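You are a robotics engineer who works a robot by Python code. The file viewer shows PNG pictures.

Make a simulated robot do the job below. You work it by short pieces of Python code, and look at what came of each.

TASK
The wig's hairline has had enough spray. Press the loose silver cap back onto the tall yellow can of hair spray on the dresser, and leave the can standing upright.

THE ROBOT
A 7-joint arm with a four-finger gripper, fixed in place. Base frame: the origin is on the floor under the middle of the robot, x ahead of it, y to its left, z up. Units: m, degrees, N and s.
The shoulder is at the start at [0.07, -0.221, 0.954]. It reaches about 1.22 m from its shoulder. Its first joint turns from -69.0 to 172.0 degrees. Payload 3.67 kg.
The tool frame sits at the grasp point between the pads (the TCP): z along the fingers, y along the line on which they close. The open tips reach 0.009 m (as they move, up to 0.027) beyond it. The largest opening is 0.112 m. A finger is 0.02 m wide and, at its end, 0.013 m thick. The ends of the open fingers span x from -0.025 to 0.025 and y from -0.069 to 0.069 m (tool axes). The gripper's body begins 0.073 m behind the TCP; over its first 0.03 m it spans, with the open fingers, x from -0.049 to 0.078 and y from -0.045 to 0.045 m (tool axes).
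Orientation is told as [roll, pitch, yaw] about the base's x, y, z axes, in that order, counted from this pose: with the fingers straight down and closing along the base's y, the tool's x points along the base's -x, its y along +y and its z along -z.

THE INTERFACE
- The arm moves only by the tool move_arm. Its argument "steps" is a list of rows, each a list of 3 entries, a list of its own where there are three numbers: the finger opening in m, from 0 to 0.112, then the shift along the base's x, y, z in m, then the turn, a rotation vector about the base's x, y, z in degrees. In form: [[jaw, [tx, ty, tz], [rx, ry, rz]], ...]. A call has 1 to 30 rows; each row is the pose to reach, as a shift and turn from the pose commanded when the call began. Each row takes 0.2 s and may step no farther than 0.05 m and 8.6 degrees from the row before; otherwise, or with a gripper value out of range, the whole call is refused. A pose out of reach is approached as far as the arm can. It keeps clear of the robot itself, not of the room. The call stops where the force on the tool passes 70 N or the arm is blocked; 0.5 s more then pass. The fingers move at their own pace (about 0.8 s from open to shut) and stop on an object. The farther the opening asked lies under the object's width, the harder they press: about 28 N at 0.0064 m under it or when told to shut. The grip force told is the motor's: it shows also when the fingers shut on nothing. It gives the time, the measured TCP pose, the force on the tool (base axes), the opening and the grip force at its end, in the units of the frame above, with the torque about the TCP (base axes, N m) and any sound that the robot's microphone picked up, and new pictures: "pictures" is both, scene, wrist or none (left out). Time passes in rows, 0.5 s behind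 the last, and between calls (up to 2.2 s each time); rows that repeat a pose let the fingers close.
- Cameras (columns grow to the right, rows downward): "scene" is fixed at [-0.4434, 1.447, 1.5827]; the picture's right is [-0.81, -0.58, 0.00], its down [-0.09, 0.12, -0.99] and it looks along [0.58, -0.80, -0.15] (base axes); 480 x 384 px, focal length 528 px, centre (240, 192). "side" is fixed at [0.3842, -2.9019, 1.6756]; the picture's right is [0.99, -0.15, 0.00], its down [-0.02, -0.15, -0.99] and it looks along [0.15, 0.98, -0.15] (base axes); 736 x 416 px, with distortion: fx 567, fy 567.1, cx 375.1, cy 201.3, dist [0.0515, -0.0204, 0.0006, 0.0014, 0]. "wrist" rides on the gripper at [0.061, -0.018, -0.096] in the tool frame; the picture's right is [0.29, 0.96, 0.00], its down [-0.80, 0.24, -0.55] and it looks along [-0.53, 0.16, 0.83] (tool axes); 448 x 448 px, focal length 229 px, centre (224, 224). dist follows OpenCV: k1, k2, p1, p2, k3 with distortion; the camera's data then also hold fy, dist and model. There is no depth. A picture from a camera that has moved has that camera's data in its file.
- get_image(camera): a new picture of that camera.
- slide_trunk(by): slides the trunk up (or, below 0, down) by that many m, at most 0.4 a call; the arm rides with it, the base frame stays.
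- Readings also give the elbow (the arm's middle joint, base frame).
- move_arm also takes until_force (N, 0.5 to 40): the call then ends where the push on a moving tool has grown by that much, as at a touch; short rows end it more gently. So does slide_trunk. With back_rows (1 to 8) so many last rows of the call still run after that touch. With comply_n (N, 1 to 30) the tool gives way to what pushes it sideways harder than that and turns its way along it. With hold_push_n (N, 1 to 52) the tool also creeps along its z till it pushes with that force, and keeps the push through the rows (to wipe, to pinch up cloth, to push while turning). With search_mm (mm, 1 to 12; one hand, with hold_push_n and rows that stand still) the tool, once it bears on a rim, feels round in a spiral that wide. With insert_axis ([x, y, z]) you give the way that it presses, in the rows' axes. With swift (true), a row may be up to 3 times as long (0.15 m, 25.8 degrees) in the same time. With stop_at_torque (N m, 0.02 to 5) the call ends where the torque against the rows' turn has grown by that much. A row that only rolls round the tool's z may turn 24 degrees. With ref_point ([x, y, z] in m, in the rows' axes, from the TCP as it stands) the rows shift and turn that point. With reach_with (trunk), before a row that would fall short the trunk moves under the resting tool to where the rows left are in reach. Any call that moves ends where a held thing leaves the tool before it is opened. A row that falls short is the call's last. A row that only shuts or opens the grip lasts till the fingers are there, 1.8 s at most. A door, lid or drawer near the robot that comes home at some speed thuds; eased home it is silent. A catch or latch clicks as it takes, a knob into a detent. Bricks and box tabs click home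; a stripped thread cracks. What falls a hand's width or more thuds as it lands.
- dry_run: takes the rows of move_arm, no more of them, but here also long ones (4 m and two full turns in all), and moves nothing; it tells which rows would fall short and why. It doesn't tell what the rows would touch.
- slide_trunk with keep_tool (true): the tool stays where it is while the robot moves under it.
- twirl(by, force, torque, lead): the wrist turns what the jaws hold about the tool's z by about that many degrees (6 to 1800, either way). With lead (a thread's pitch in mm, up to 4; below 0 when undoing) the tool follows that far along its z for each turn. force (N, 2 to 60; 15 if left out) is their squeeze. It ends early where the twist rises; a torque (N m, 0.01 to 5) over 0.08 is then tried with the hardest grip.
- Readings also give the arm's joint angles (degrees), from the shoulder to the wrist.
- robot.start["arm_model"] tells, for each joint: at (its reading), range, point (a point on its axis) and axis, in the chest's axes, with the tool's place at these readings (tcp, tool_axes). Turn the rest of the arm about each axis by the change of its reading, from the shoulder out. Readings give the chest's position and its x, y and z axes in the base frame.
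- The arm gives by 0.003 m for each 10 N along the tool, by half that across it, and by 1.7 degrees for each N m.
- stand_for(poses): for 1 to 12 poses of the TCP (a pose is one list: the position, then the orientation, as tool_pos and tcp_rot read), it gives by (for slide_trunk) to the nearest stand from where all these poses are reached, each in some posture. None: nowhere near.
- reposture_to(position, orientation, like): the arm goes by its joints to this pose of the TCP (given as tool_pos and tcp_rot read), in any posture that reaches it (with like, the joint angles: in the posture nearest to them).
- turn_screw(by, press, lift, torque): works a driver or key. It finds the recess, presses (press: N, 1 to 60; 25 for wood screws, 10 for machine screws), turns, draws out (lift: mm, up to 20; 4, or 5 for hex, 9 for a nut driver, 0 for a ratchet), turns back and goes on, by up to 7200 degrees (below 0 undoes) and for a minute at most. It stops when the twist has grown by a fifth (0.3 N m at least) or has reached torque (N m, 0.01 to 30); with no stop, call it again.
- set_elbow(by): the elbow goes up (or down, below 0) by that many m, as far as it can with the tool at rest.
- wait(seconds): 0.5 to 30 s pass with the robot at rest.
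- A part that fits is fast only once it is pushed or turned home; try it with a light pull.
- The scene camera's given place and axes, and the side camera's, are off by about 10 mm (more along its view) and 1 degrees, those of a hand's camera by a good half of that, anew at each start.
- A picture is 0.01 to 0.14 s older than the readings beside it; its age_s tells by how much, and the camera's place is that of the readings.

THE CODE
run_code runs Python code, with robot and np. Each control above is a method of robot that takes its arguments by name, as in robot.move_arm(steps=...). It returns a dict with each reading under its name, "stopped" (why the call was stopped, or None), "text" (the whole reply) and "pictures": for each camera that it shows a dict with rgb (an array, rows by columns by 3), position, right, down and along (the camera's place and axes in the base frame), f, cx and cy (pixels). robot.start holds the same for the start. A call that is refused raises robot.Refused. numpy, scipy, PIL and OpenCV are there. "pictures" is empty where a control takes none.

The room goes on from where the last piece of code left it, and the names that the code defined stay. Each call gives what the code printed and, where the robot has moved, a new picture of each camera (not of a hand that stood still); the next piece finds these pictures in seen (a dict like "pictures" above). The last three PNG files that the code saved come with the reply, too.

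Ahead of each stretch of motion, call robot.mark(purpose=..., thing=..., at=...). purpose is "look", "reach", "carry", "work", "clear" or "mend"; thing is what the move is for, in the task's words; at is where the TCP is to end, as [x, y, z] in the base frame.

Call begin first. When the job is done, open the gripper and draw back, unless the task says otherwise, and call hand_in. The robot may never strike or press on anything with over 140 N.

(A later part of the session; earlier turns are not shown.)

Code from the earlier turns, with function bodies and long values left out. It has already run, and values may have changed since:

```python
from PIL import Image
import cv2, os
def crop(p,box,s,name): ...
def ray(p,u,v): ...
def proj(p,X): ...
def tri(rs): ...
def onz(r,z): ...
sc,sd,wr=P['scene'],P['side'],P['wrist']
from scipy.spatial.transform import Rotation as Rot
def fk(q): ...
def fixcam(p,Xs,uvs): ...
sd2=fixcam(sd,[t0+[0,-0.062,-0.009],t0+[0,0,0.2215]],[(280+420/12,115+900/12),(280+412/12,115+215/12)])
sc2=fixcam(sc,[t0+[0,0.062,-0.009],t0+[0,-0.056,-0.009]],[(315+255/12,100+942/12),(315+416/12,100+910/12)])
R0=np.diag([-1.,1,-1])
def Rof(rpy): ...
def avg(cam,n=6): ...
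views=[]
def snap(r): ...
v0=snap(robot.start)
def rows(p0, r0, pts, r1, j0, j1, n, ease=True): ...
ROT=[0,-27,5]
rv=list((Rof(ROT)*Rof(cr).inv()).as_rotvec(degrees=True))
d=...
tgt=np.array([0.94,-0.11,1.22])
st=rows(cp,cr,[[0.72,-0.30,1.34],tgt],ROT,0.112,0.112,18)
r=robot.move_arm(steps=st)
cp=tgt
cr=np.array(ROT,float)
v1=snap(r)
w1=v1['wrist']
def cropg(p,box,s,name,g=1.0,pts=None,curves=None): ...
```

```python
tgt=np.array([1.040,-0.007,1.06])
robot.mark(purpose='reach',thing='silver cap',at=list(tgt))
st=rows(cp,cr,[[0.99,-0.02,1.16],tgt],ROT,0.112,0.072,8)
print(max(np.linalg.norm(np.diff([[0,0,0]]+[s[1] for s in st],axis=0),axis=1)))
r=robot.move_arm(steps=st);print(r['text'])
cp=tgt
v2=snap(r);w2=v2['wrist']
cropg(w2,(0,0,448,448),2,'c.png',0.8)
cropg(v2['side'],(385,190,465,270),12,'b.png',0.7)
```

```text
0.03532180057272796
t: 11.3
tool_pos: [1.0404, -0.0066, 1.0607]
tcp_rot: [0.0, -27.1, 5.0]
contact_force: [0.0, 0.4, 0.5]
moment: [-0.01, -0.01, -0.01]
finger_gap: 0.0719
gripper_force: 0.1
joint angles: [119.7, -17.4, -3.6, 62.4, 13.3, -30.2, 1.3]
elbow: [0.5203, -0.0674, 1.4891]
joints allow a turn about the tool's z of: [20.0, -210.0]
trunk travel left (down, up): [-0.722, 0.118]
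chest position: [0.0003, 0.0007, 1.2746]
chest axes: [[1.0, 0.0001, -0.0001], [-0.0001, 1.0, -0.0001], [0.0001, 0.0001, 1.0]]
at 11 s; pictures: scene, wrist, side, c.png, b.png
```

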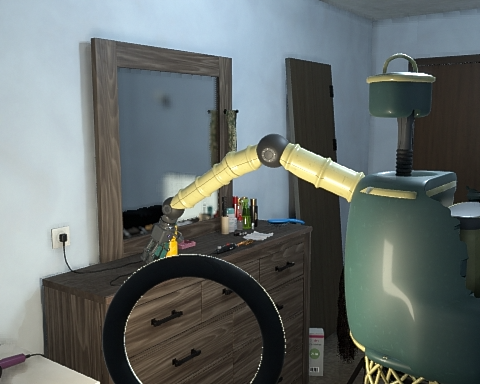

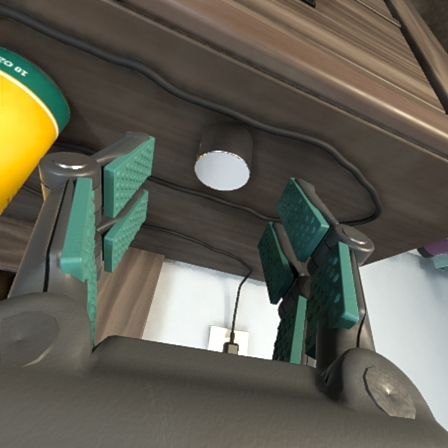

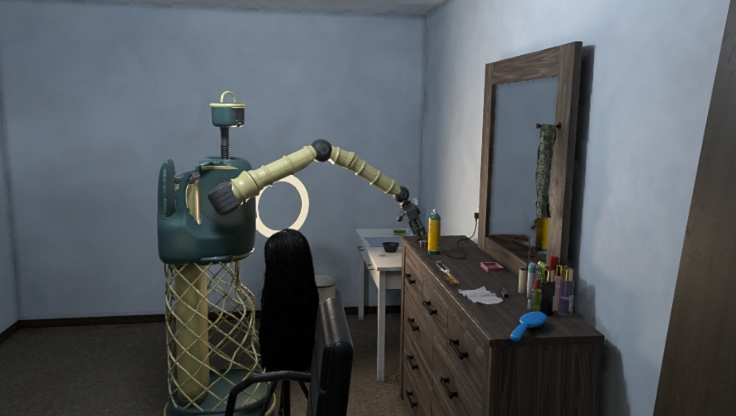

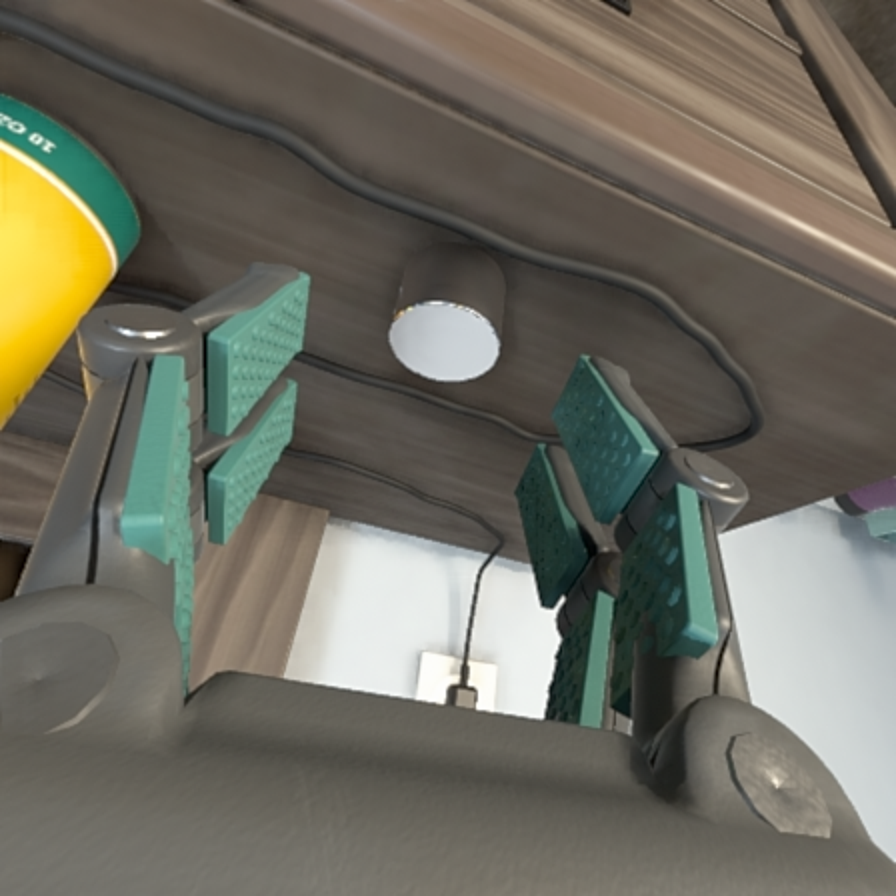

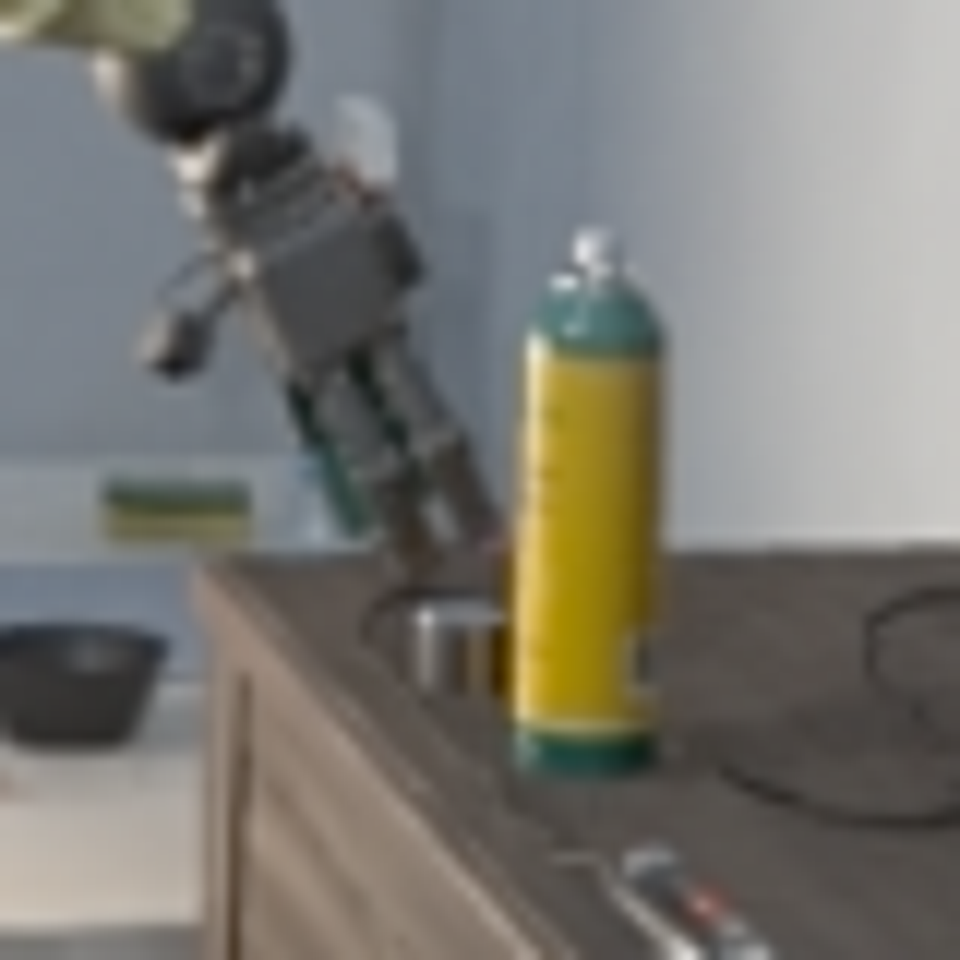

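```python
cropg(w2,(90,125,170,275),7,'a.png',0.7)
cropg(w2,(250,168,340,312),7,'b.png',0.6)
cropg(w2,(183,112,267,196),12,'c.png',0.55)
```

```text
at 11 s; pictures: a.png, b.png, c.png
```

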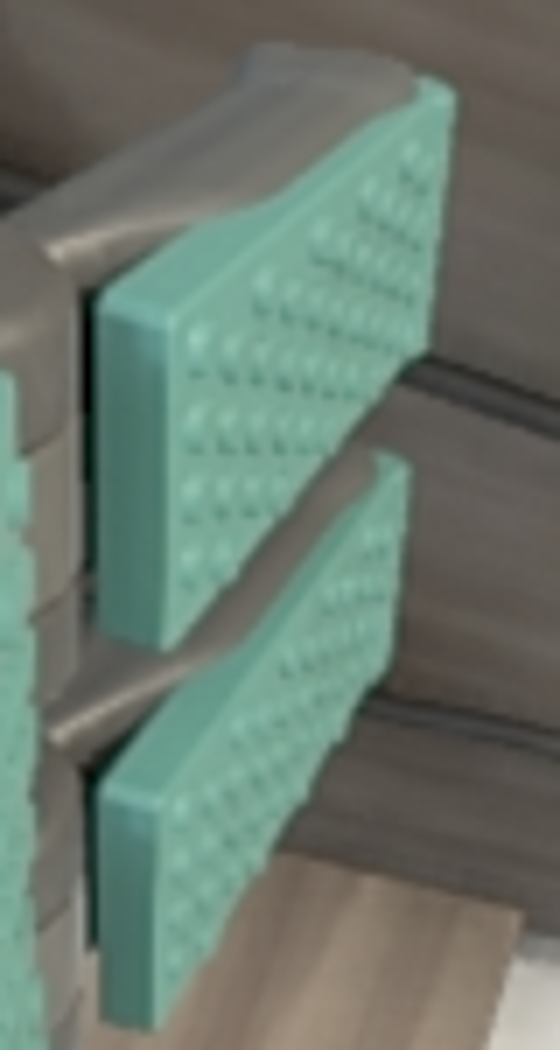

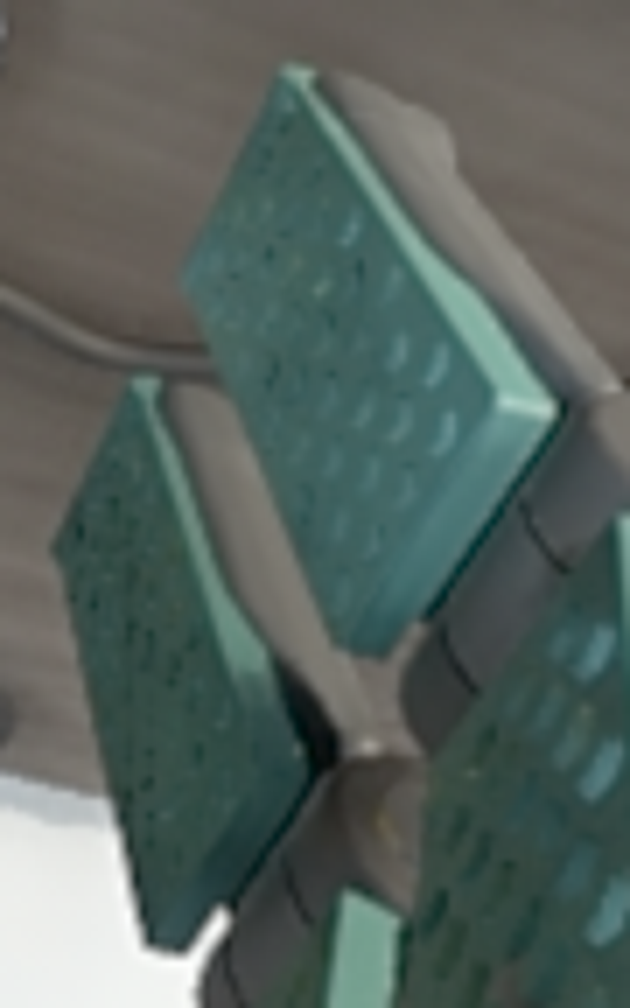

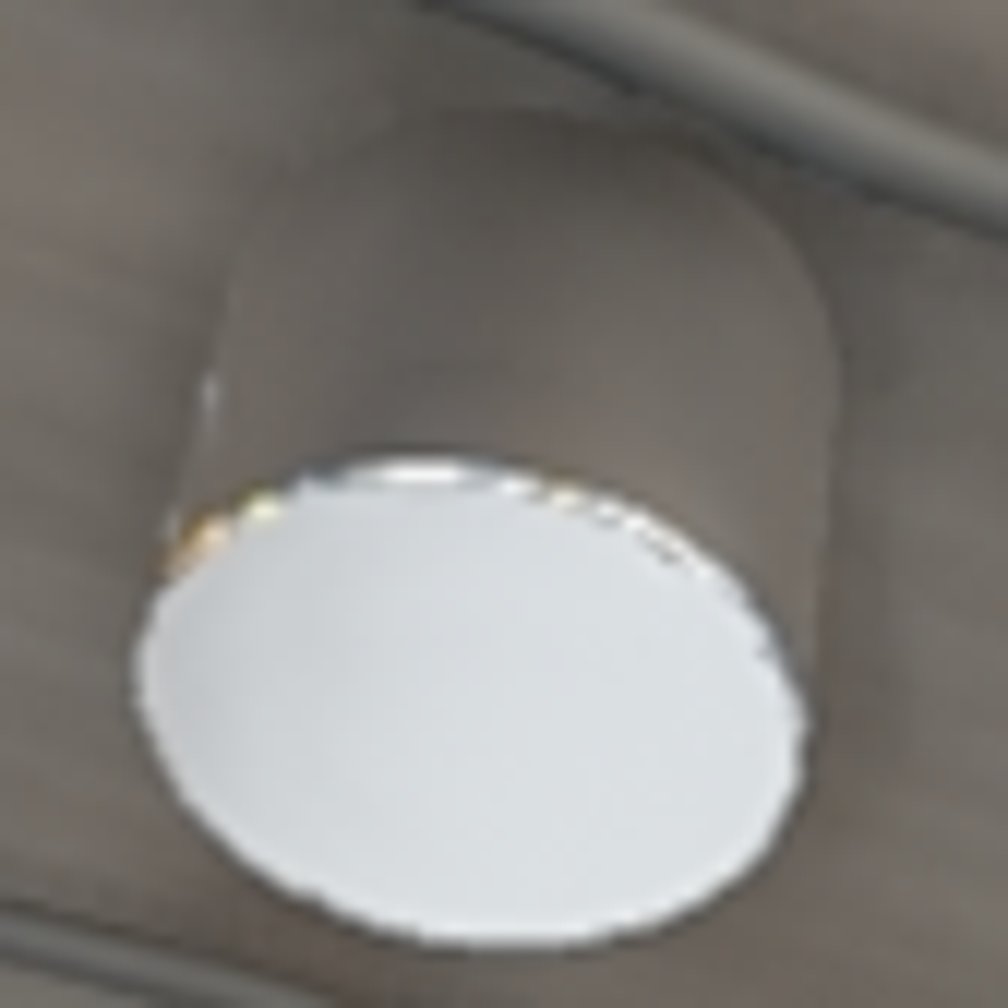

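```python
cropg(w1,(0,120,120,290),6,'a.png',0.7)
cropg(w1,(284,190,404,345),6,'b.png',0.6)
```

```text
at 11 s; pictures: a.png, b.png
```

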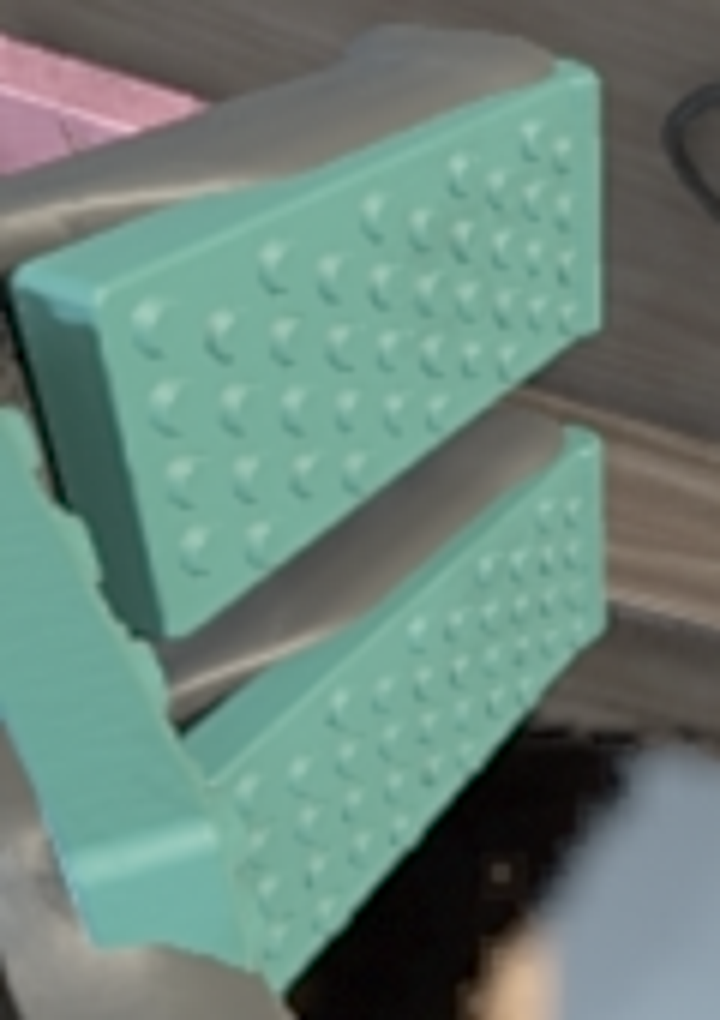

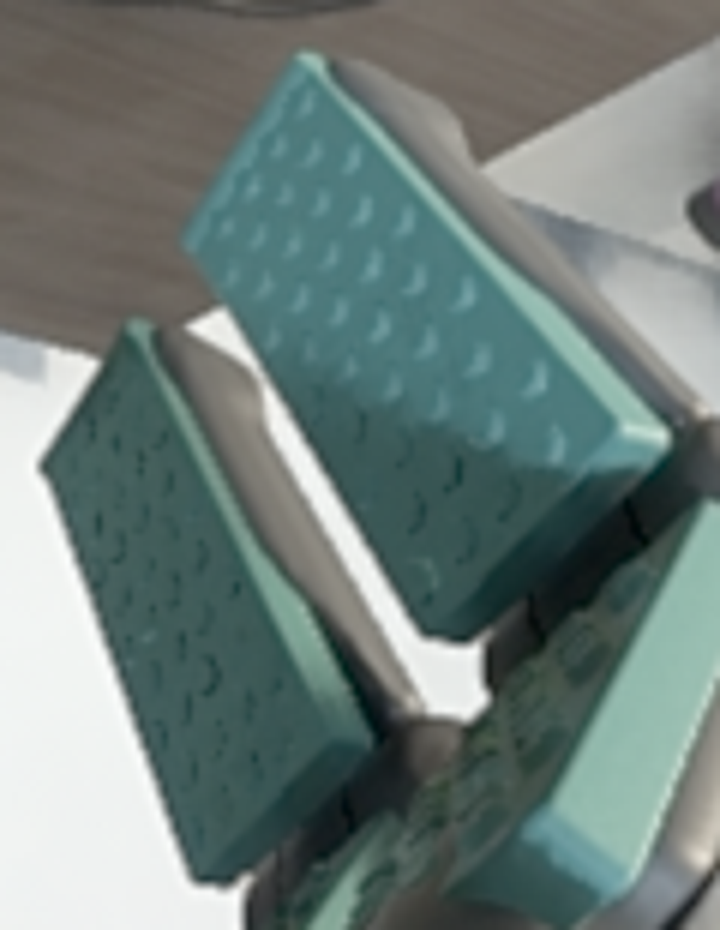

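```python
from scipy.optimize import least_squares
def toolR(rpy): return Rof(rpy).as_matrix()@R0
def camM(p): return np.stack([p['right'],p['down'],p['along']],1)
Rn=[];tn=[]
for v in views:
    Rt=toolR(v['rot']);Rn.append(Rt.T@camM(v['wrist']));tn.append(Rt.T@(v['wrist']['position']-v['pos']))
Rn=Rot.from_matrix(np.array(Rn)).mean().as_matrix();tn=np.mean(tn,0);print(tn,Rn.T)
# (gap idx, side, xi, end(0 tip,1 root), u, v)
obs=[]
def add(g,side,ox,oy,s,L):
    for xi,e,u,v in L: obs.append((g,side,xi,e,ox+u/s,oy+v/s))
add(1,-1,90,125,7,[(0,0,458,88),(1,0,430,352),(2,0,413,460),(3,0,390,672),(0,1,172,316),(1,1,163,654),(2,1,160,801),(3,1,154,1034)])
add(1,1,250,168,7,[(0,0,283,60),(1,0,179,281),(2,0,134,375),(3,0,50,552),(0,1,500,402),(1,1,338,652),(3,1,146,950)])
add(0,-1,0,120,6,[(0,0,600,70),(1,0,602,329),(2,0,603,434),(3,0,606,630),(0,1,97,296),(1,1,166,645)])
add(0,1,284,190,6,[(0,0,299,48),(1,0,180,241),(2,0,130,317),(3,0,38,466),(0,1,622,428),(1,1,420,636),(3,1,194,883)])
F=228.9
def padres(x):
    R=Rot.from_rotvec(x[3:6]).as_matrix()@Rn;t=tn+x[:3]
    zt=[x[6],x[7]];L=x[8];xo,xi_=x[9],x[10];dy=x[11]
    out=[]
    for g,side,xi,e,u,v in obs:
        X=np.array([[xo,xi_,-xi_,-xo][xi],side*([0.1119,0.0719][g]/2+dy),zt[g]-e*L])
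        c=R.T@(X-t);out+=[(224+F*c[0]/c[2]-u)/0.5,(224+F*c[1]/c[2]-v)/0.5]
    out+=list(x[:3]/0.006)+list(x[3:6]/0.012)+[(x[6]-0.009)/0.0006,(xo-0.025)/0.0005,(xi_-0.005)/0.001,dy/0.0006]
    return np.array(out)
x0=np.array([0,0,0,0,0,0,0.009,0.02,0.04,0.025,0.005,0])
s=least_squares(padres,x0,x_scale=0.001);xc=s.x
print(np.round(xc*1000,2),np.degrees(xc[3:6]),np.sqrt(np.mean((s.fun[:2*len(obs)]*0.5)**2)))
def cal(p,x=None):
    x=xc if x is None else x
    Rt=Rot.from_matrix(camM(p)).as_matrix()@Rn.T
    R=Rt@Rot.from_rotvec(x[3:6]).as_matrix()@Rn
    q=dict(p);q['position']=np.array(p['position'])+Rt@x[:3];q['right'],q['down'],q['along']=R.T;return q
c1,c2=cal(w1),cal(w2)
top1=[(248+u/16,115+v/16) for u,v in [(256,680),(275,755),(330,812),(400,840),(480,846),(560,828),(640,782),(690,715),(706,650),(680,585),(620,528),(540,502),(460,500),(350,545),(290,605)]]
top2=[(183+u/12,112+v/12) for u,v in [(136,680),(160,760),(220,838),(300,895),(400,935),(520,950),(640,932),(730,885),(790,805),(806,730),(780,645),(720,565),(640,510),(540,472),(420,457),(320,470),(240,503),(170,560)]]
bot1=[(248+u/16,115+v/16) for u,v in [(330,360),(420,300),(520,282),(640,330),(685,390)]]
bot2=[(183+u/12,112+v/12) for u,v in [(270,205),(400,120),(520,104),(660,130),(760,200),(820,290)]]
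def circres(p,uvs,c,z,rad):
    out=[]
    for uv in uvs:
        X=onz(ray(p,*uv),z);out.append((np.hypot(X[0]-c[0],X[1]-c[1])-rad)/np.linalg.norm(X-p['position'])*F)
    return out
def capres(y,a,b): return np.array(circres(a,top1,y,y[2],y[3])+circres(b,top2,y,y[2],y[3])+circres(a,bot1,y,y[4],y[5])+circres(b,bot2,y,y[4],y[5]))
for a,b in((w1,w2),(c1,c2)):
    s=least_squares(capres,[1.066,-0.004,0.998,0.0215,0.962,0.022],args=(a,b),x_scale=0.001);print(np.round(s.x,4),np.sqrt(np.mean(s.fun**2)))
```

```text
[ 0.05985932 -0.01826021 -0.09591473] [[ 0.28862154  0.95744229 -0.00136845]
 [-0.79765101  0.23966132 -0.5534576 ]
 [-0.52957575  0.16083133  0.83287623]]
[-0.    8.79 -0.99 14.17 11.49 14.96  9.01 23.16 47.07 24.79  5.07  1.5 ] [0.81184883 0.6581461  0.85710273] 1.075750365397881
[ 1.0632 -0.0075  1.008   0.02    0.9769  0.0193] 0.7385425783312803
[ 1.0672e+00 -1.0000e-03  1.0012e+00  2.0900e-02  9.6760e-01  1.9900e-02] 1.4058175028247824
at 11 s; pictures: none, as the robot has not moved
```

```python
rr=padres(xc)[:2*len(obs)].reshape(-1,2)*0.5
for o,e in zip(obs,rr): print(o[:4],np.round(e,1))
def ortho(p,z,box=(0.98,1.30,-0.22,0.25),res=0.0006):
    xs=np.arange(box[0],box[1],res);ys=np.arange(box[2],box[3],res)
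    X,Y=np.meshgrid(xs,ys,indexing='ij')
    uv=proj(p,np.stack([X.ravel(),Y.ravel(),np.full(X.size,z)],1)).reshape(*X.shape,2).astype(np.float32)-0.5
    return cv2.remap(np.asarray(p['rgb'],np.float32),uv[...,0],uv[...,1],cv2.INTER_CUBIC)
o1,o2=ortho(c1,0.967),ortho(c2,0.967)
Image.fromarray((np.clip(np.vstack([o1,o2])/160,0,1)**0.8*255).astype(np.uint8)).save('a.png')
```

```text
(1, -1, 0, 0) [-1.8  0.7]
(1, -1, 1, 0) [-1.9 -1. ]
(1, -1, 2, 0) [-1.3 -0.1]
(1, -1, 3, 0) [-1.2 -2.1]
(1, -1, 0, 1) [1.1 0.2]
(1, -1, 1, 1) [0.9 0.7]
(1, -1, 2, 1) [0.7 0.5]
(1, -1, 3, 1) [0.6 1.5]
(1, 1, 0, 0) [0.1 0.9]
(1, 1, 1, 0) [ 0.8 -0.4]
(1, 1, 2, 0) [0.8 0.1]
(1, 1, 3, 0) [ 1.5 -1.1]
(1, 1, 0, 1) [-1.6 -1.7]
(1, 1, 1, 1) [-1.4  0.3]
(1, 1, 3, 1) [-0.8  1.7]
(0, -1, 0, 0) [-0.7  0.7]
(0, -1, 1, 0) [-0.6 -1.1]
(0, -1, 2, 0) [-0.6 -0.1]
(0, -1, 3, 0) [-0.8 -1.4]
(0, -1, 0, 1) [ 0.7 -0.9]
(0, -1, 1, 1) [1.8 0.1]
(0, 1, 0, 0) [-0.7  0.1]
(0, 1, 1, 0) [ 0.5 -1.3]
(0, 1, 2, 0) [0.4 0. ]
(0, 1, 3, 0) [ 1.2 -0.7]
(0, 1, 0, 1) [ 0.1 -1.1]
(0, 1, 1, 1) [0.3 1.6]
(0, 1, 3, 1) [0.1 2.9]
at 11 s; pictures: a.png
```

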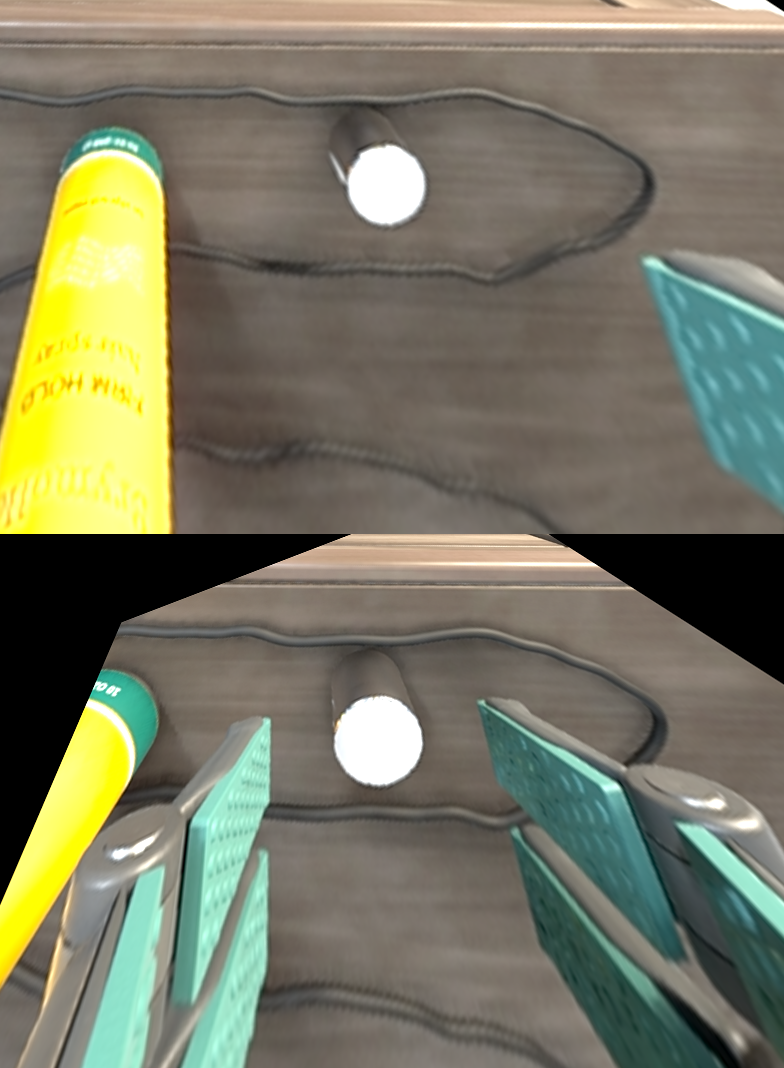

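```python
def padres(x,prior=True):
    R=Rot.from_rotvec(x[3:6]).as_matrix()@Rn;t=tn+x[:3]
    zt=[x[6],x[7]];L=x[8];xo,xi_=x[9],x[10];dy=[[x[11],x[12]],[x[13],x[14]]];f=F*(1+x[15])
    out=[]
    for g,side,xi,e,u,v in obs:
        X=np.array([[xo,xi_,-xi_,-xo][xi],side*([0.1119,0.0719][g]/2+dy[g][e]),zt[g]-e*L])
        c=R.T@(X-t);out+=[(224+f*c[0]/c[2]-u)/0.4,(224+f*c[1]/c[2]-v)/0.4]
    out+=list(x[:3]/0.006)+list(x[3:6]/0.012)+[(x[6]-0.009)/0.001,(xo-0.025)/0.0005,(xi_-0.005)/0.001]+list(x[11:15]/0.002)+[x[15]/0.01]
    return np.array(out)
x0=np.array([0,0,0,0,0,0,0.009,0.02,0.04,0.025,0.005,0,0,0,0,0])
s=least_squares(padres,x0,x_scale=0.001);xc=s.x
print(np.round(xc*1000,2),np.degrees(xc[3:6]),np.sqrt(np.mean((s.fun[:2*len(obs)]*0.4)**2)))
print(np.round(np.sqrt(np.diag(np.linalg.inv(s.jac.T@s.jac)))*1000,2))
print(np.round(s.fun[:2*len(obs)].reshape(-1,2)*0.4,1).tolist())
for v in views:
    Rt=toolR(v['rot']);print(Rt.T@(v['wrist']['position']-v['pos']),Rot.from_matrix(Rt.T@camM(v['wrist'])@Rn.T).as_rotvec(degrees=True))
cropg(w1,(170,205,300,320),8,'a.png',1)
cropg(w2,(140,240,270,355),8,'b.png',1)
```

```text
[  2.49   7.76   2.91   7.53 -19.18  10.79   8.92  22.26  43.33  24.73
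   4.93  -0.56   2.    -0.54   1.75  14.86] [ 0.4313825  -1.09915922  0.61838235] 0.4597207898953621
[0.96 0.28 1.74 1.58 2.9  1.2  0.99 1.02 0.66 0.35 0.09 0.79 0.82 0.51
 0.53 5.36]
[[-0.2, 0.2], [-0.5, -0.3], [0.0, 0.5], [-0.1, -1.1], [-0.2, 0.3], [-0.0, 0.6], [-0.0, -0.4], [0.1, -0.0], [-0.1, 0.3], [-0.2, -0.2], [-0.4, 0.0], [-0.2, -0.8], [0.4, -0.7], [-0.4, 0.6], [-0.2, 0.3], [-0.5, 0.6], [-0.2, -0.0], [-0.1, 0.7], [-0.1, -0.2], [-0.4, -0.5], [1.6, -0.5], [-0.2, 0.5], [-0.0, -0.5], [-0.3, 0.5], [-0.3, -0.2], [0.8, -0.3], [0.4, 1.0], [0.0, -0.1]]
[ 0.0591 -0.0179 -0.0957] [ 0.03920047 -0.04350143  0.06061702]
[ 0.06019624 -0.01820713 -0.09581886] [-0.0285839  -0.00754514 -0.06101447]
[ 0.06028171 -0.0186735  -0.09622534] [-0.01061656  0.05104656  0.00039747]
at 11 s; pictures: a.png, b.png
```

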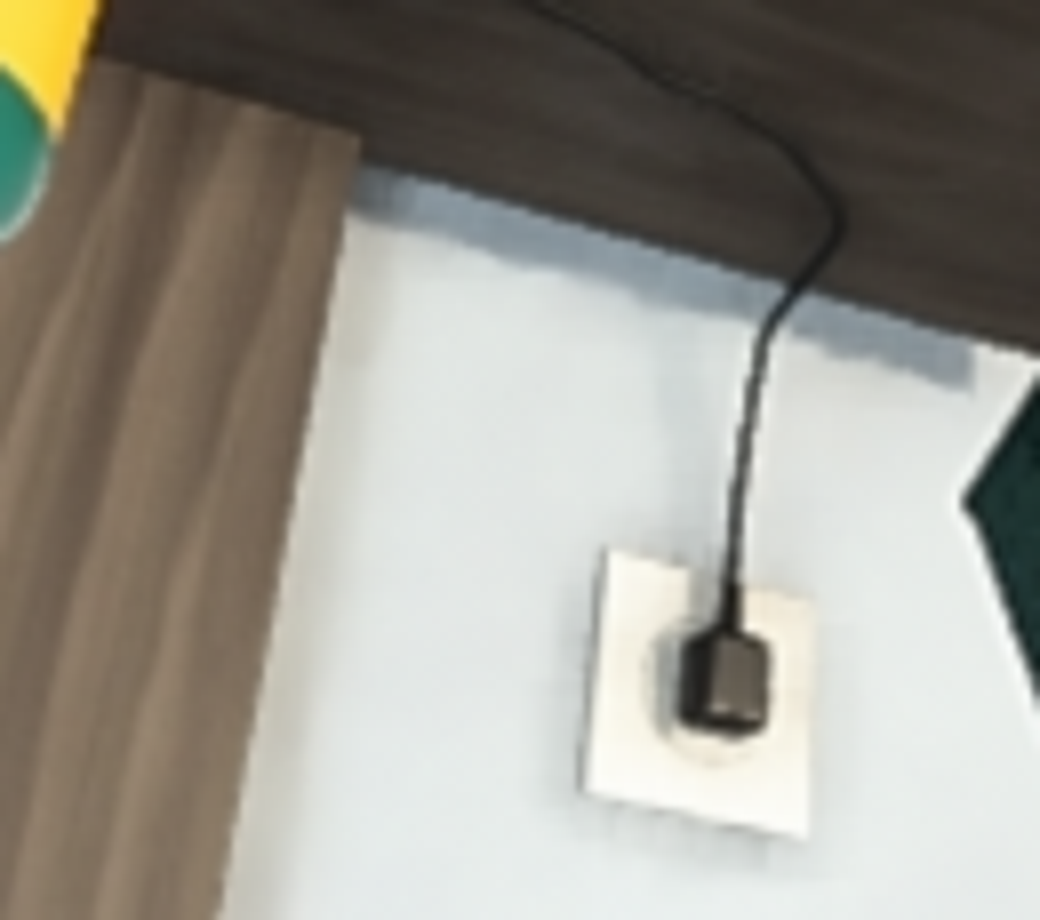

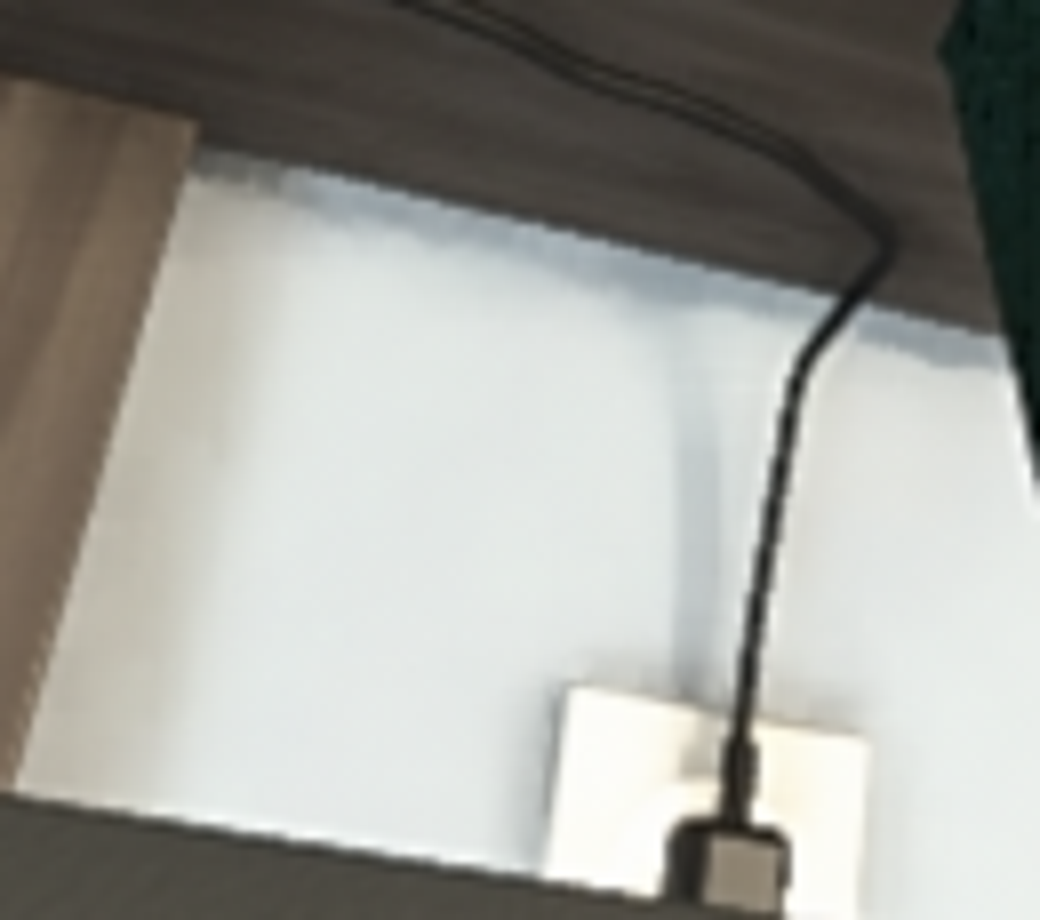

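```python
from scipy.ndimage import map_coordinates,gaussian_filter1d
def refine(p,uvs,ns,w=2.0):
    im=np.asarray(p['rgb'],float);out=[];ts=np.arange(-w-1,w+1.01,0.1)
    for uv,n in zip(uvs,ns):
        n=np.array(n)/np.linalg.norm(n);tt=np.array([-n[1],n[0]])
        prof=0
        for o in(-0.7,0,0.7):
            q=np.array(uv)+o*tt+ts[:,None]*n-0.5
            prof=prof+np.stack([map_coordinates(im[...,c],[q[:,1],q[:,0]],order=1,mode='nearest') for c in range(3)],1)
        g=np.linalg.norm(gaussian_filter1d(prof,6,axis=0,order=1,mode='nearest'),axis=1);g[np.abs(ts)>w]=0
        out.append(np.array(uv)+ts[np.argmax(g)]*n)
    return np.array(out)
def line(p,a,b,n=8,w=2):
    a=np.array(a,float);b=np.array(b,float);d=b-a
    return refine(p,[a+d*t for t in np.linspace(0,1,n)],[[-d[1],d[0]]]*n,w)
def curve(p,uvs,w=1.5):
    uvs=np.array(uvs);d=np.gradient(uvs,axis=0);return refine(p,uvs,np.stack([-d[:,1],d[:,0]],1),w)
def Z(ox,oy,s,L): return [(ox+u/s,oy+v/s) for u,v in L]
w0=v0['wrist']
E={}
E['mir1']=line(w1,*Z(170,205,8,[(340,240),(222,890)]))
E['mir2']=line(w2,*Z(140,240,8,[(180,200),(20,770)]))
E['back1']=line(w1,*Z(170,205,8,[(400,173),(1020,352)]))
E['back2']=line(w2,*Z(140,240,8,[(290,166),(980,333)]),n=6)
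E['canL1']=line(w1,(163.5,114),(127,201),w=2.5);E['canR1']=line(w1,(202.5,132),(178,218),w=2.5)
E['ytop1']=curve(w1,Z(112,195,14,[(225,143),(290,115),(380,104),(480,113),(580,138),(680,178),(770,232),(840,295),(885,350)]))
E['base1']=curve(w1,Z(155,88,16,[(240,265),(320,220),(420,202),(520,225),(620,275),(710,345),(775,445),(797,540)]))
E['base2']=curve(w2,[(5,48),(15,52),(30,61),(42,71),(53,83),(63,97),(69,109)],2.5)
E['base0']=curve(w0,Z(150,270,6,[(692,297),(712,284),(735,279),(758,283),(776,297)]))
E['canL0']=line(w0,*Z(150,270,6,[(683,345),(706,515)]),n=5);E['canR0']=line(w0,*Z(150,270,6,[(787,335),(831,535)]),n=5)
E['canR2']=line(w2,(55,140),(5,208),w=2.5)
def show(p,keys,name,s=3):
    im=cv2.resize(np.asarray(p['rgb']).astype(np.uint8),None,fx=s,fy=s,interpolation=cv2.INTER_CUBIC)
    for k in keys:
        for u in E[k]: cv2.circle(im,(int(u[0]*s),int(u[1]*s)),2,(255,0,0),-1)
    Image.fromarray(im).save(name)
show(w1,[k for k in E if k[-1]=='1'],'a.png');show(w2,[k for k in E if k[-1]=='2'],'b.png')
```

```text
at 11 s; pictures: a.png, b.png
```

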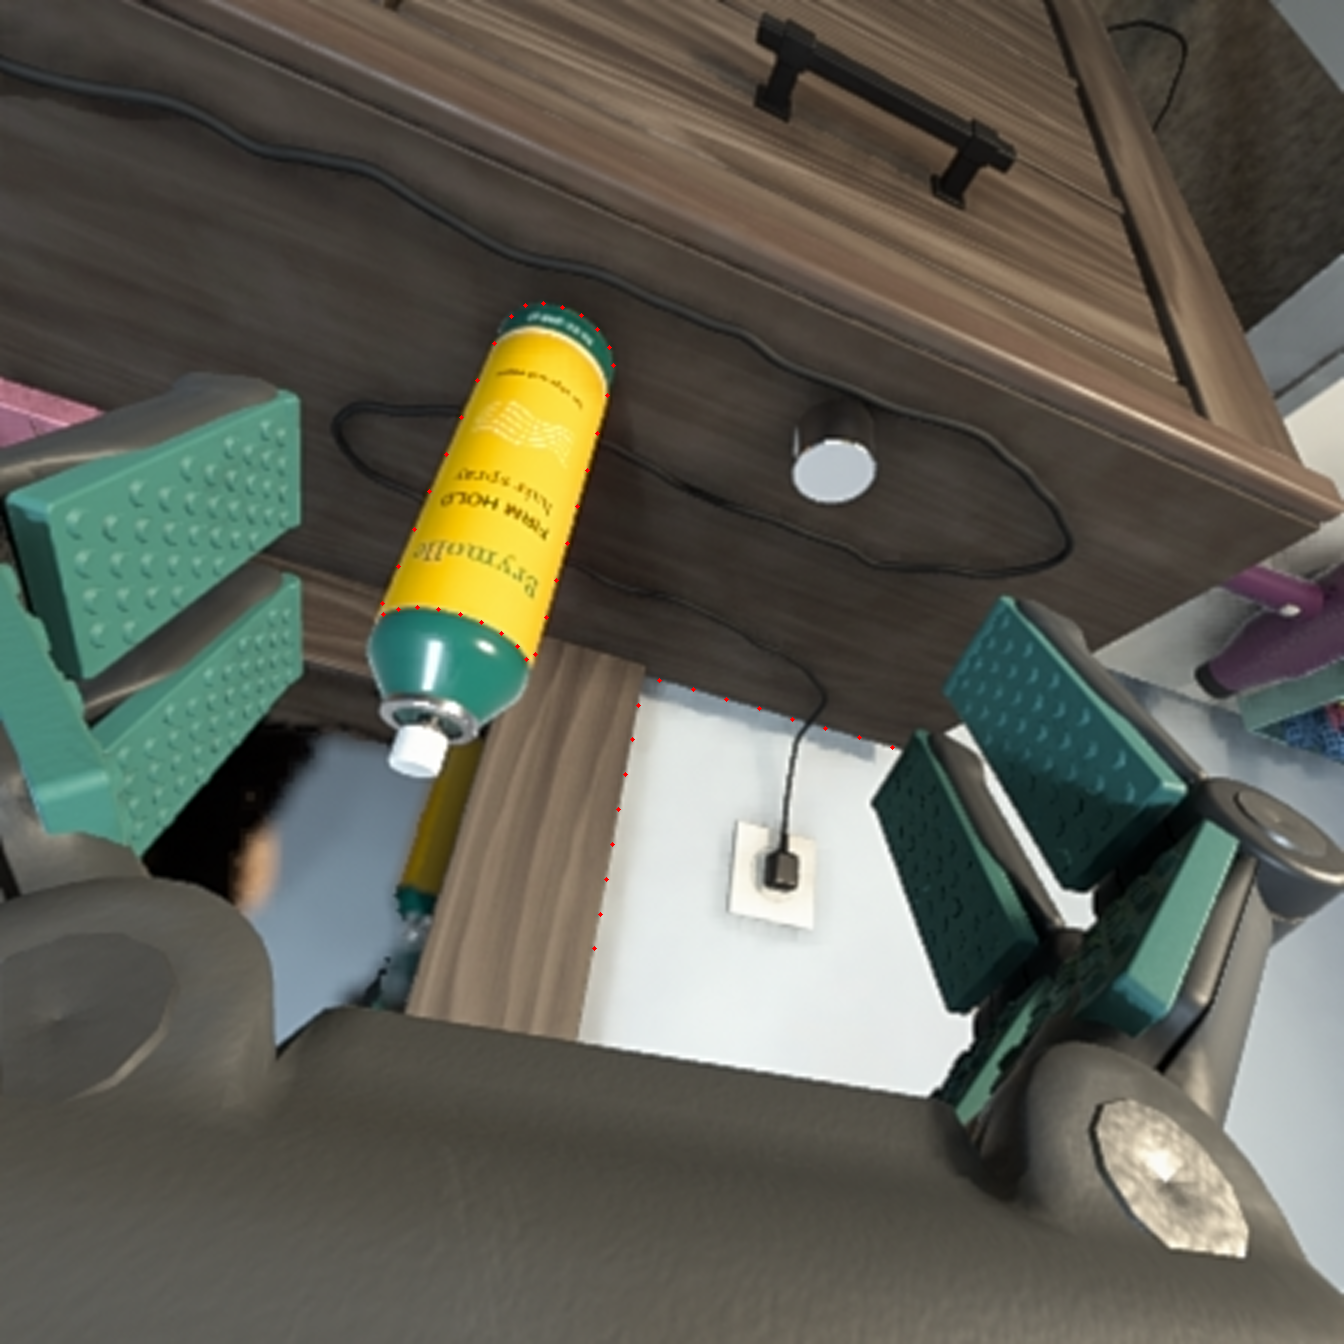

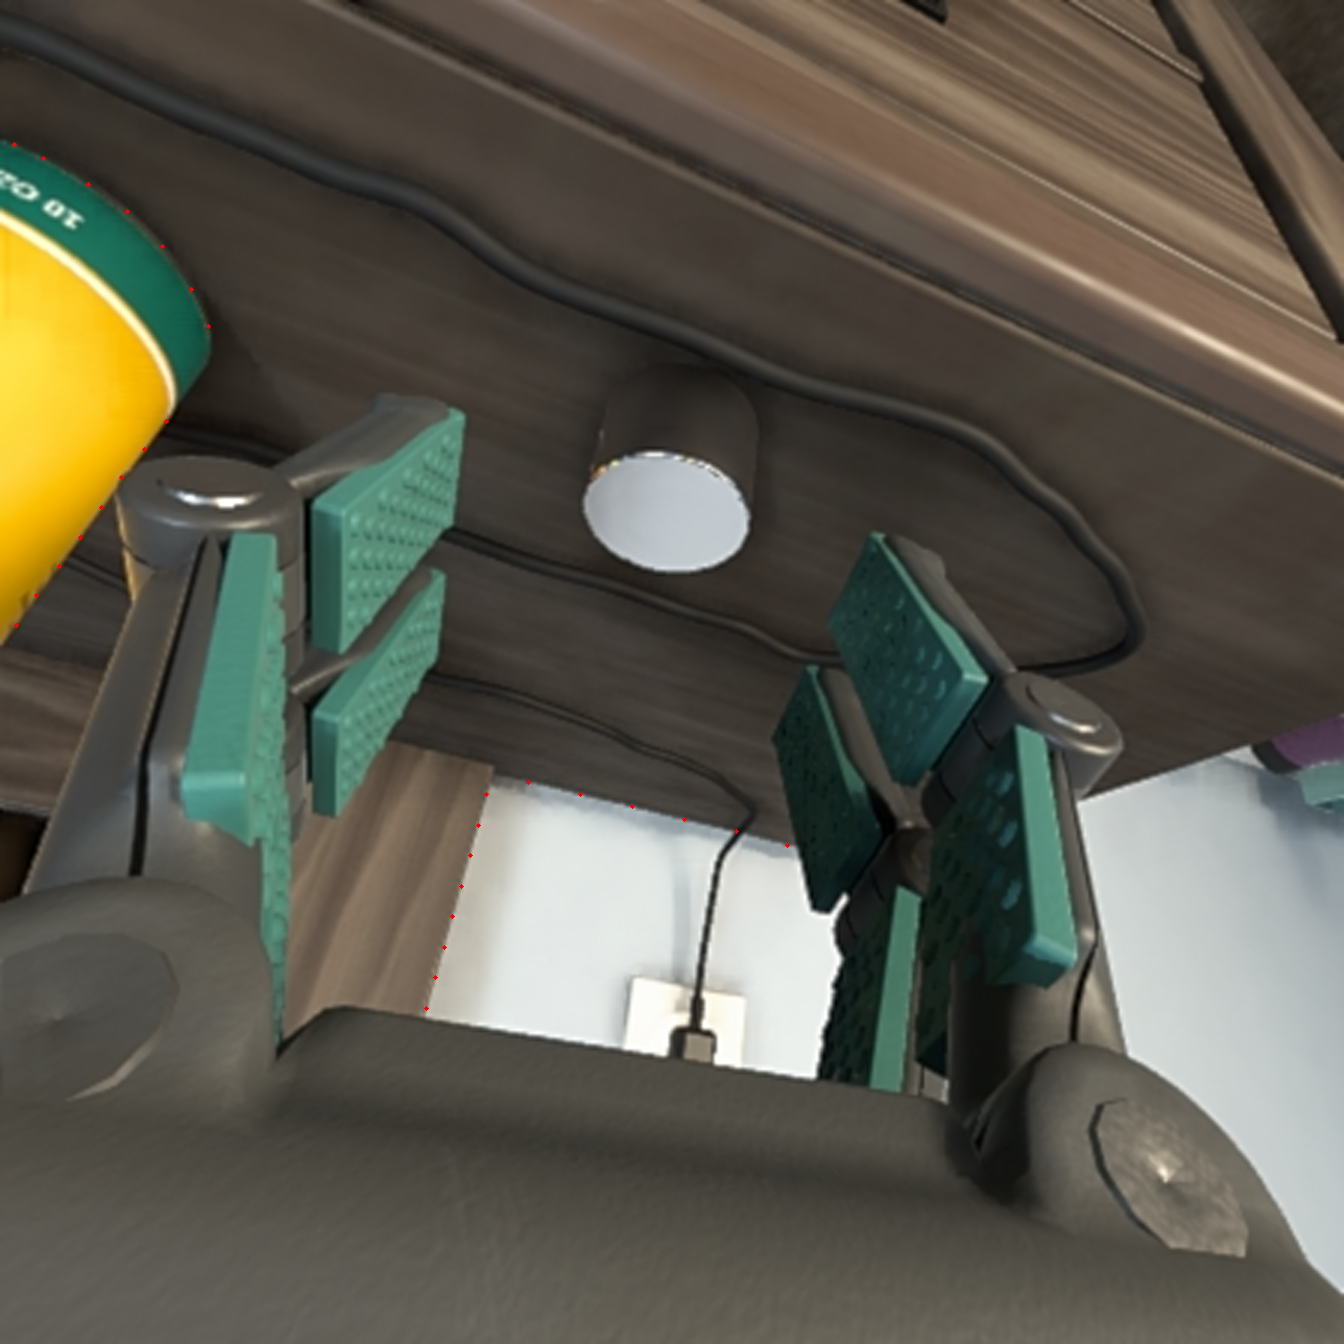

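```python
E['end1']=line(w1,(1110/3,642/3),(1310/3,532/3),w=3);E['end2']=line(w2,(1100/3,794/3),(1240/3,749/3),w=3,n=5)
LM={'corner':{1:Z(170,205,8,[(360,135)])[0],2:Z(140,240,8,[(201,122)])[0]},
    'o1':{1:Z(170,205,8,[(606,546)])[0],2:Z(140,240,8,[(567,684)])[0]},
    'o2':{1:Z(170,205,8,[(815,599)])[0],2:Z(140,240,8,[(868,737)])[0]}}
def mkcam(v,x,d):
    Rt=Rot.from_rotvec(d[3:]).as_matrix()@toolR(v['rot'])
    R=Rt@Rot.from_rotvec(x[3:6]).as_matrix()@Rn
    q=dict(v['wrist']);q['position']=v['pos']+d[:3]+Rt@(tn+x[:3]);q['right'],q['down'],q['along']=R.T;q['f']=F*(1+x[15]);return q
def lineres(p,uvs,X,dv,rad=0):
    out=[]
    for uv in uvs:
        o,d=ray(p,*uv);n=np.cross(d,dv);n/=np.linalg.norm(n)
        t=np.linalg.lstsq(np.stack([d,-np.array(dv,float)],1),np.array(X)-o,rcond=None)[0][0]
        e=n@(np.array(X)-o)
        out.append(((abs(e)-rad) if rad else e)/t*F)
    return out
names=dict(capx=1.066,capy=-0.003,capz=1.0,capr=0.021,tz=0.965,canx=1.086,cany=-0.148,canr=0.03,baser=0.029,yz=1.14,mx=1.42,my=0.0,bx=1.47,ey=0.35,ang=0,o1x=1.5,o1y=0.15,o1z=1.05,o2x=1.5,o2y=0.23)
def joint(z,parts=False):
    x=z[:16];d=z[16:34].reshape(3,6);g=dict(zip(names,z[34:]))
    C=[mkcam(views[i],x,d[i]) for i in range(3)]
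    R={}
    R['pad']=padres(x)
    R['pose']=np.r_[d[:,:3].ravel()/0.0006,d[:,3:].ravel()/0.002]
    cc=[g['capx'],g['capy']];cn=[g['canx'],g['cany']]
    R['top']=np.array(circres(C[1],top1,cc,g['capz'],g['capr']+0.0004)+circres(C[2],top2,cc,g['capz'],g['capr']))/0.5
    R['bot']=np.array(circres(C[1],bot1,cc,g['tz'],g['capr'])+circres(C[2],bot2,cc,g['tz'],g['capr']))/1.0
    R['base']=np.concatenate([circres(C[i],E['base%d'%i],cn,g['tz']+0.001,g['baser']) for i in range(3)])/0.6
    R['side']=np.concatenate([lineres(C[int(k[-1])],E[k],cn+[1],[0,0,1],g['canr']) for k in E if k[:3]=='can'])/0.5
    R['ytop']=np.array(circres(C[1],E['ytop1'],cn,g['yz'],g['canr']))/0.5
    R['mir']=np.concatenate([lineres(C[i],E['mir%d'%i],[g['mx'],g['my'],1],[0,0,1]) for i in(1,2)])/0.4
    R['back']=np.concatenate([lineres(C[i],E['back%d'%i],[g['bx'],0,g['tz']],[-g['ang'],1,0]) for i in(1,2)])/0.7
    R['end']=np.concatenate([lineres(C[i],E['end%d'%i],[1.2,g['ey'],g['tz']],[1,g['ang'],0]) for i in(1,2)])/0.7
    Xs={'corner':[g['mx'],g['my'],g['tz']],'o1':[g['o1x'],g['o1y'],g['o1z']],'o2':[g['o2x'],g['o2y'],g['o1z']]}
    R['lm']=np.concatenate([proj(C[i],np.array(Xs[k]))[0]-LM[k][i] for k in LM for i in LM[k]])/0.5
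    if parts: return R,C,g
    return np.concatenate(list(R.values()))
s=least_squares(joint,np.r_[xc,np.zeros(18),list(names.values())],x_scale=0.001,loss='soft_l1',max_nfev=40)
zz=s.x;R,C,g=joint(zz,True)
sg=np.sqrt(np.diag(np.linalg.inv(s.jac.T@s.jac)))
print(np.round(zz[:16]*1000,2));print(np.round(zz[16:34].reshape(3,6)*1000,2))
print({k:(round(float(a),4),round(float(b),4)) for k,a,b in zip(names,zz[34:],sg[34:])})
print({k:round(float(np.sqrt(np.mean(v**2))),2) for k,v in R.items()})
```

```text
[  1.64   7.41   2.47   5.23 -13.02   8.67   8.77  22.49  44.39  24.96
   4.97   0.52   2.2    0.29   2.27  -5.97]
[[  0.06   0.2    0.27   3.85 -17.73   1.23]
 [ -0.16  -0.27   0.03  -0.22   0.69  -0.11]
 [  0.1    0.05  -0.31  -0.26   3.16  -0.19]]
{'capx': (1.0721, 0.0021), 'capy': (0.0008, 0.0008), 'capz': (0.9991, 0.0019), 'capr': (0.0214, 0.0002), 'tz': (0.9679, 0.0021), 'canx': (1.0911, 0.002), 'cany': (-0.151, 0.0008), 'canr': (0.0302, 0.0002), 'baser': (0.0287, 0.0007), 'yz': (1.151, 0.0015), 'mx': (1.3725, 0.0041), 'my': (-0.0165, 0.0011), 'bx': (1.3909, 0.0046), 'ey': (0.2762, 0.0031), 'ang': (0.0039, 0.0123), 'o1x': (1.4272, 0.0071), 'o1y': (0.109, 0.0026), 'o1z': (1.0695, 0.0023), 'o2x': (1.4271, 0.0072), 'o2y': (0.1922, 0.0037)}
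{'pad': 1.25, 'pose': 2.19, 'top': 0.72, 'bot': 0.32, 'base': 2.58, 'side': 0.26, 'ytop': 0.4, 'mir': 0.25, 'back': 0.22, 'end': 0.61, 'lm': 0.26}
at 11 s; pictures: none, as the robot has not moved
```

```python
print(np.round(R['base']*0.6,1),s.status,s.cost)
def rep(s):
    zz=s.x;R,C,g=joint(zz,True)
    sg=np.sqrt(np.diag(np.linalg.inv(s.jac.T@s.jac)))
    print('cost',s.cost,s.status);print(np.round(zz[:16]*1000,2));print(np.round(zz[16:34].reshape(3,6)*1000,2))
    print({k:(round(float(a),4),round(float(b),4)) for k,a,b in list(zip(names,zz[34:],sg[34:]))[:10]})
    print({k:round(float(np.sqrt(np.mean(v**2))),2) for k,v in R.items()});print(np.round(R['base']*0.6,1))
    return zz,R,C,g
s=least_squares(joint,np.r_[xc,np.zeros(18),zz[34:]],x_scale=0.001,max_nfev=40)
zz,R,C,g=rep(s)
print(E['base0'])
```

```text
[ 0.4 -3.7 -4.1 -1.1  3.7 -0.1  0.3  0.1 -0.2 -0.   0.2  0.3  0.6 -0.1
 -0.6 -0.8  0.4  0.3 -0.4  0.4] 0 74.11269000508946
cost 66.92469444524122 2
[  1.22   7.71   3.3    6.48 -11.8    9.88   9.05  22.55  43.82  24.64
   4.93  -0.31   1.66  -0.3    1.71   2.89]
[[-0.11  0.16 -0.04  0.33  0.69  1.58]
 [-0.26  0.02  0.08 -0.16  0.86  0.88]
 [ 0.37 -0.18 -0.03 -0.06  1.34 -0.48]]
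{'capx': (1.0732, 0.0019), 'capy': (0.0007, 0.0007), 'capz': (0.999, 0.0017), 'capr': (0.0212, 0.0002), 'tz': (0.9682, 0.0018), 'canx': (1.092, 0.0018), 'cany': (-0.15, 0.0007), 'canr': (0.03, 0.0002), 'baser': (0.0288, 0.0006), 'yz': (1.1498, 0.0013)}
{'pad': 1.15, 'pose': 0.37, 'top': 0.76, 'bot': 0.33, 'base': 0.57, 'side': 0.31, 'ytop': 0.36, 'mir': 0.22, 'back': 0.24, 'end': 0.6, 'lm': 0.24}
[-0.4 -0.2 -0.   0.5 -0.3 -0.2  0.2  0.1 -0.2 -0.1  0.2  0.2  0.5 -0.1
 -0.5 -0.7  0.5  0.4 -0.3  0.4]
[[265.38783217 319.58384436]
 [268.78250809 317.61006563]
 [272.510867   316.99988189]
 [276.33333333 317.16666667]
 [279.02636303 319.89467611]]
at 11 s; pictures: none, as the robot has not moved
```

```python
xc=zz[:16].copy()
tgt=np.array([1.0717,0.0,1.0075])
robot.mark(purpose='reach',thing='silver cap',at=list(tgt))
r=robot.move_arm(steps=rows(cp,cr,[[1.062,0.0,1.035],tgt],ROT,0.072,0.058,6));print(r['text'])
cp=tgt
v3=snap(r);w3=v3['wrist'];c3=mkcam(v3,xc,np.zeros(6))
def circ(c,z,rad,n=60): 
    a=np.linspace(0,2*np.pi,n,endpoint=False);return np.stack([c[0]+rad*np.cos(a),c[1]+rad*np.sin(a),np.full(n,z)],1)
cc=[g['capx'],g['capy']]
cropg(c3,(130,130,330,300),6,'a.png',0.6,curves=[circ(cc,g['capz'],g['capr']),circ(cc,g['tz'],g['capr'])])
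```

```text
t: 12.8
tool_pos: [1.072, -0.0005, 1.0081]
tcp_rot: [-0.5, -27.0, 5.2]
contact_force: [0.0, 0.0, 0.3]
moment: [0.01, 0.02, 0.01]
finger_gap: 0.0577
gripper_force: 0.1
joint angles: [111.6, -17.6, -6.3, 52.7, 12.2, -32.1, 3.2]
elbow: [0.5441, -0.0661, 1.4222]
joints allow a turn about the tool's z of: [40.0, -210.0]
trunk travel left (down, up): [-0.722, 0.118]
chest position: [0.0008, -0.0005, 1.2739]
chest axes: [[1.0, 0.0, -0.0003], [0.0, 1.0, 0.0002], [0.0003, -0.0002, 1.0]]
at 13 s; pictures: scene, wrist, side, a.png
```

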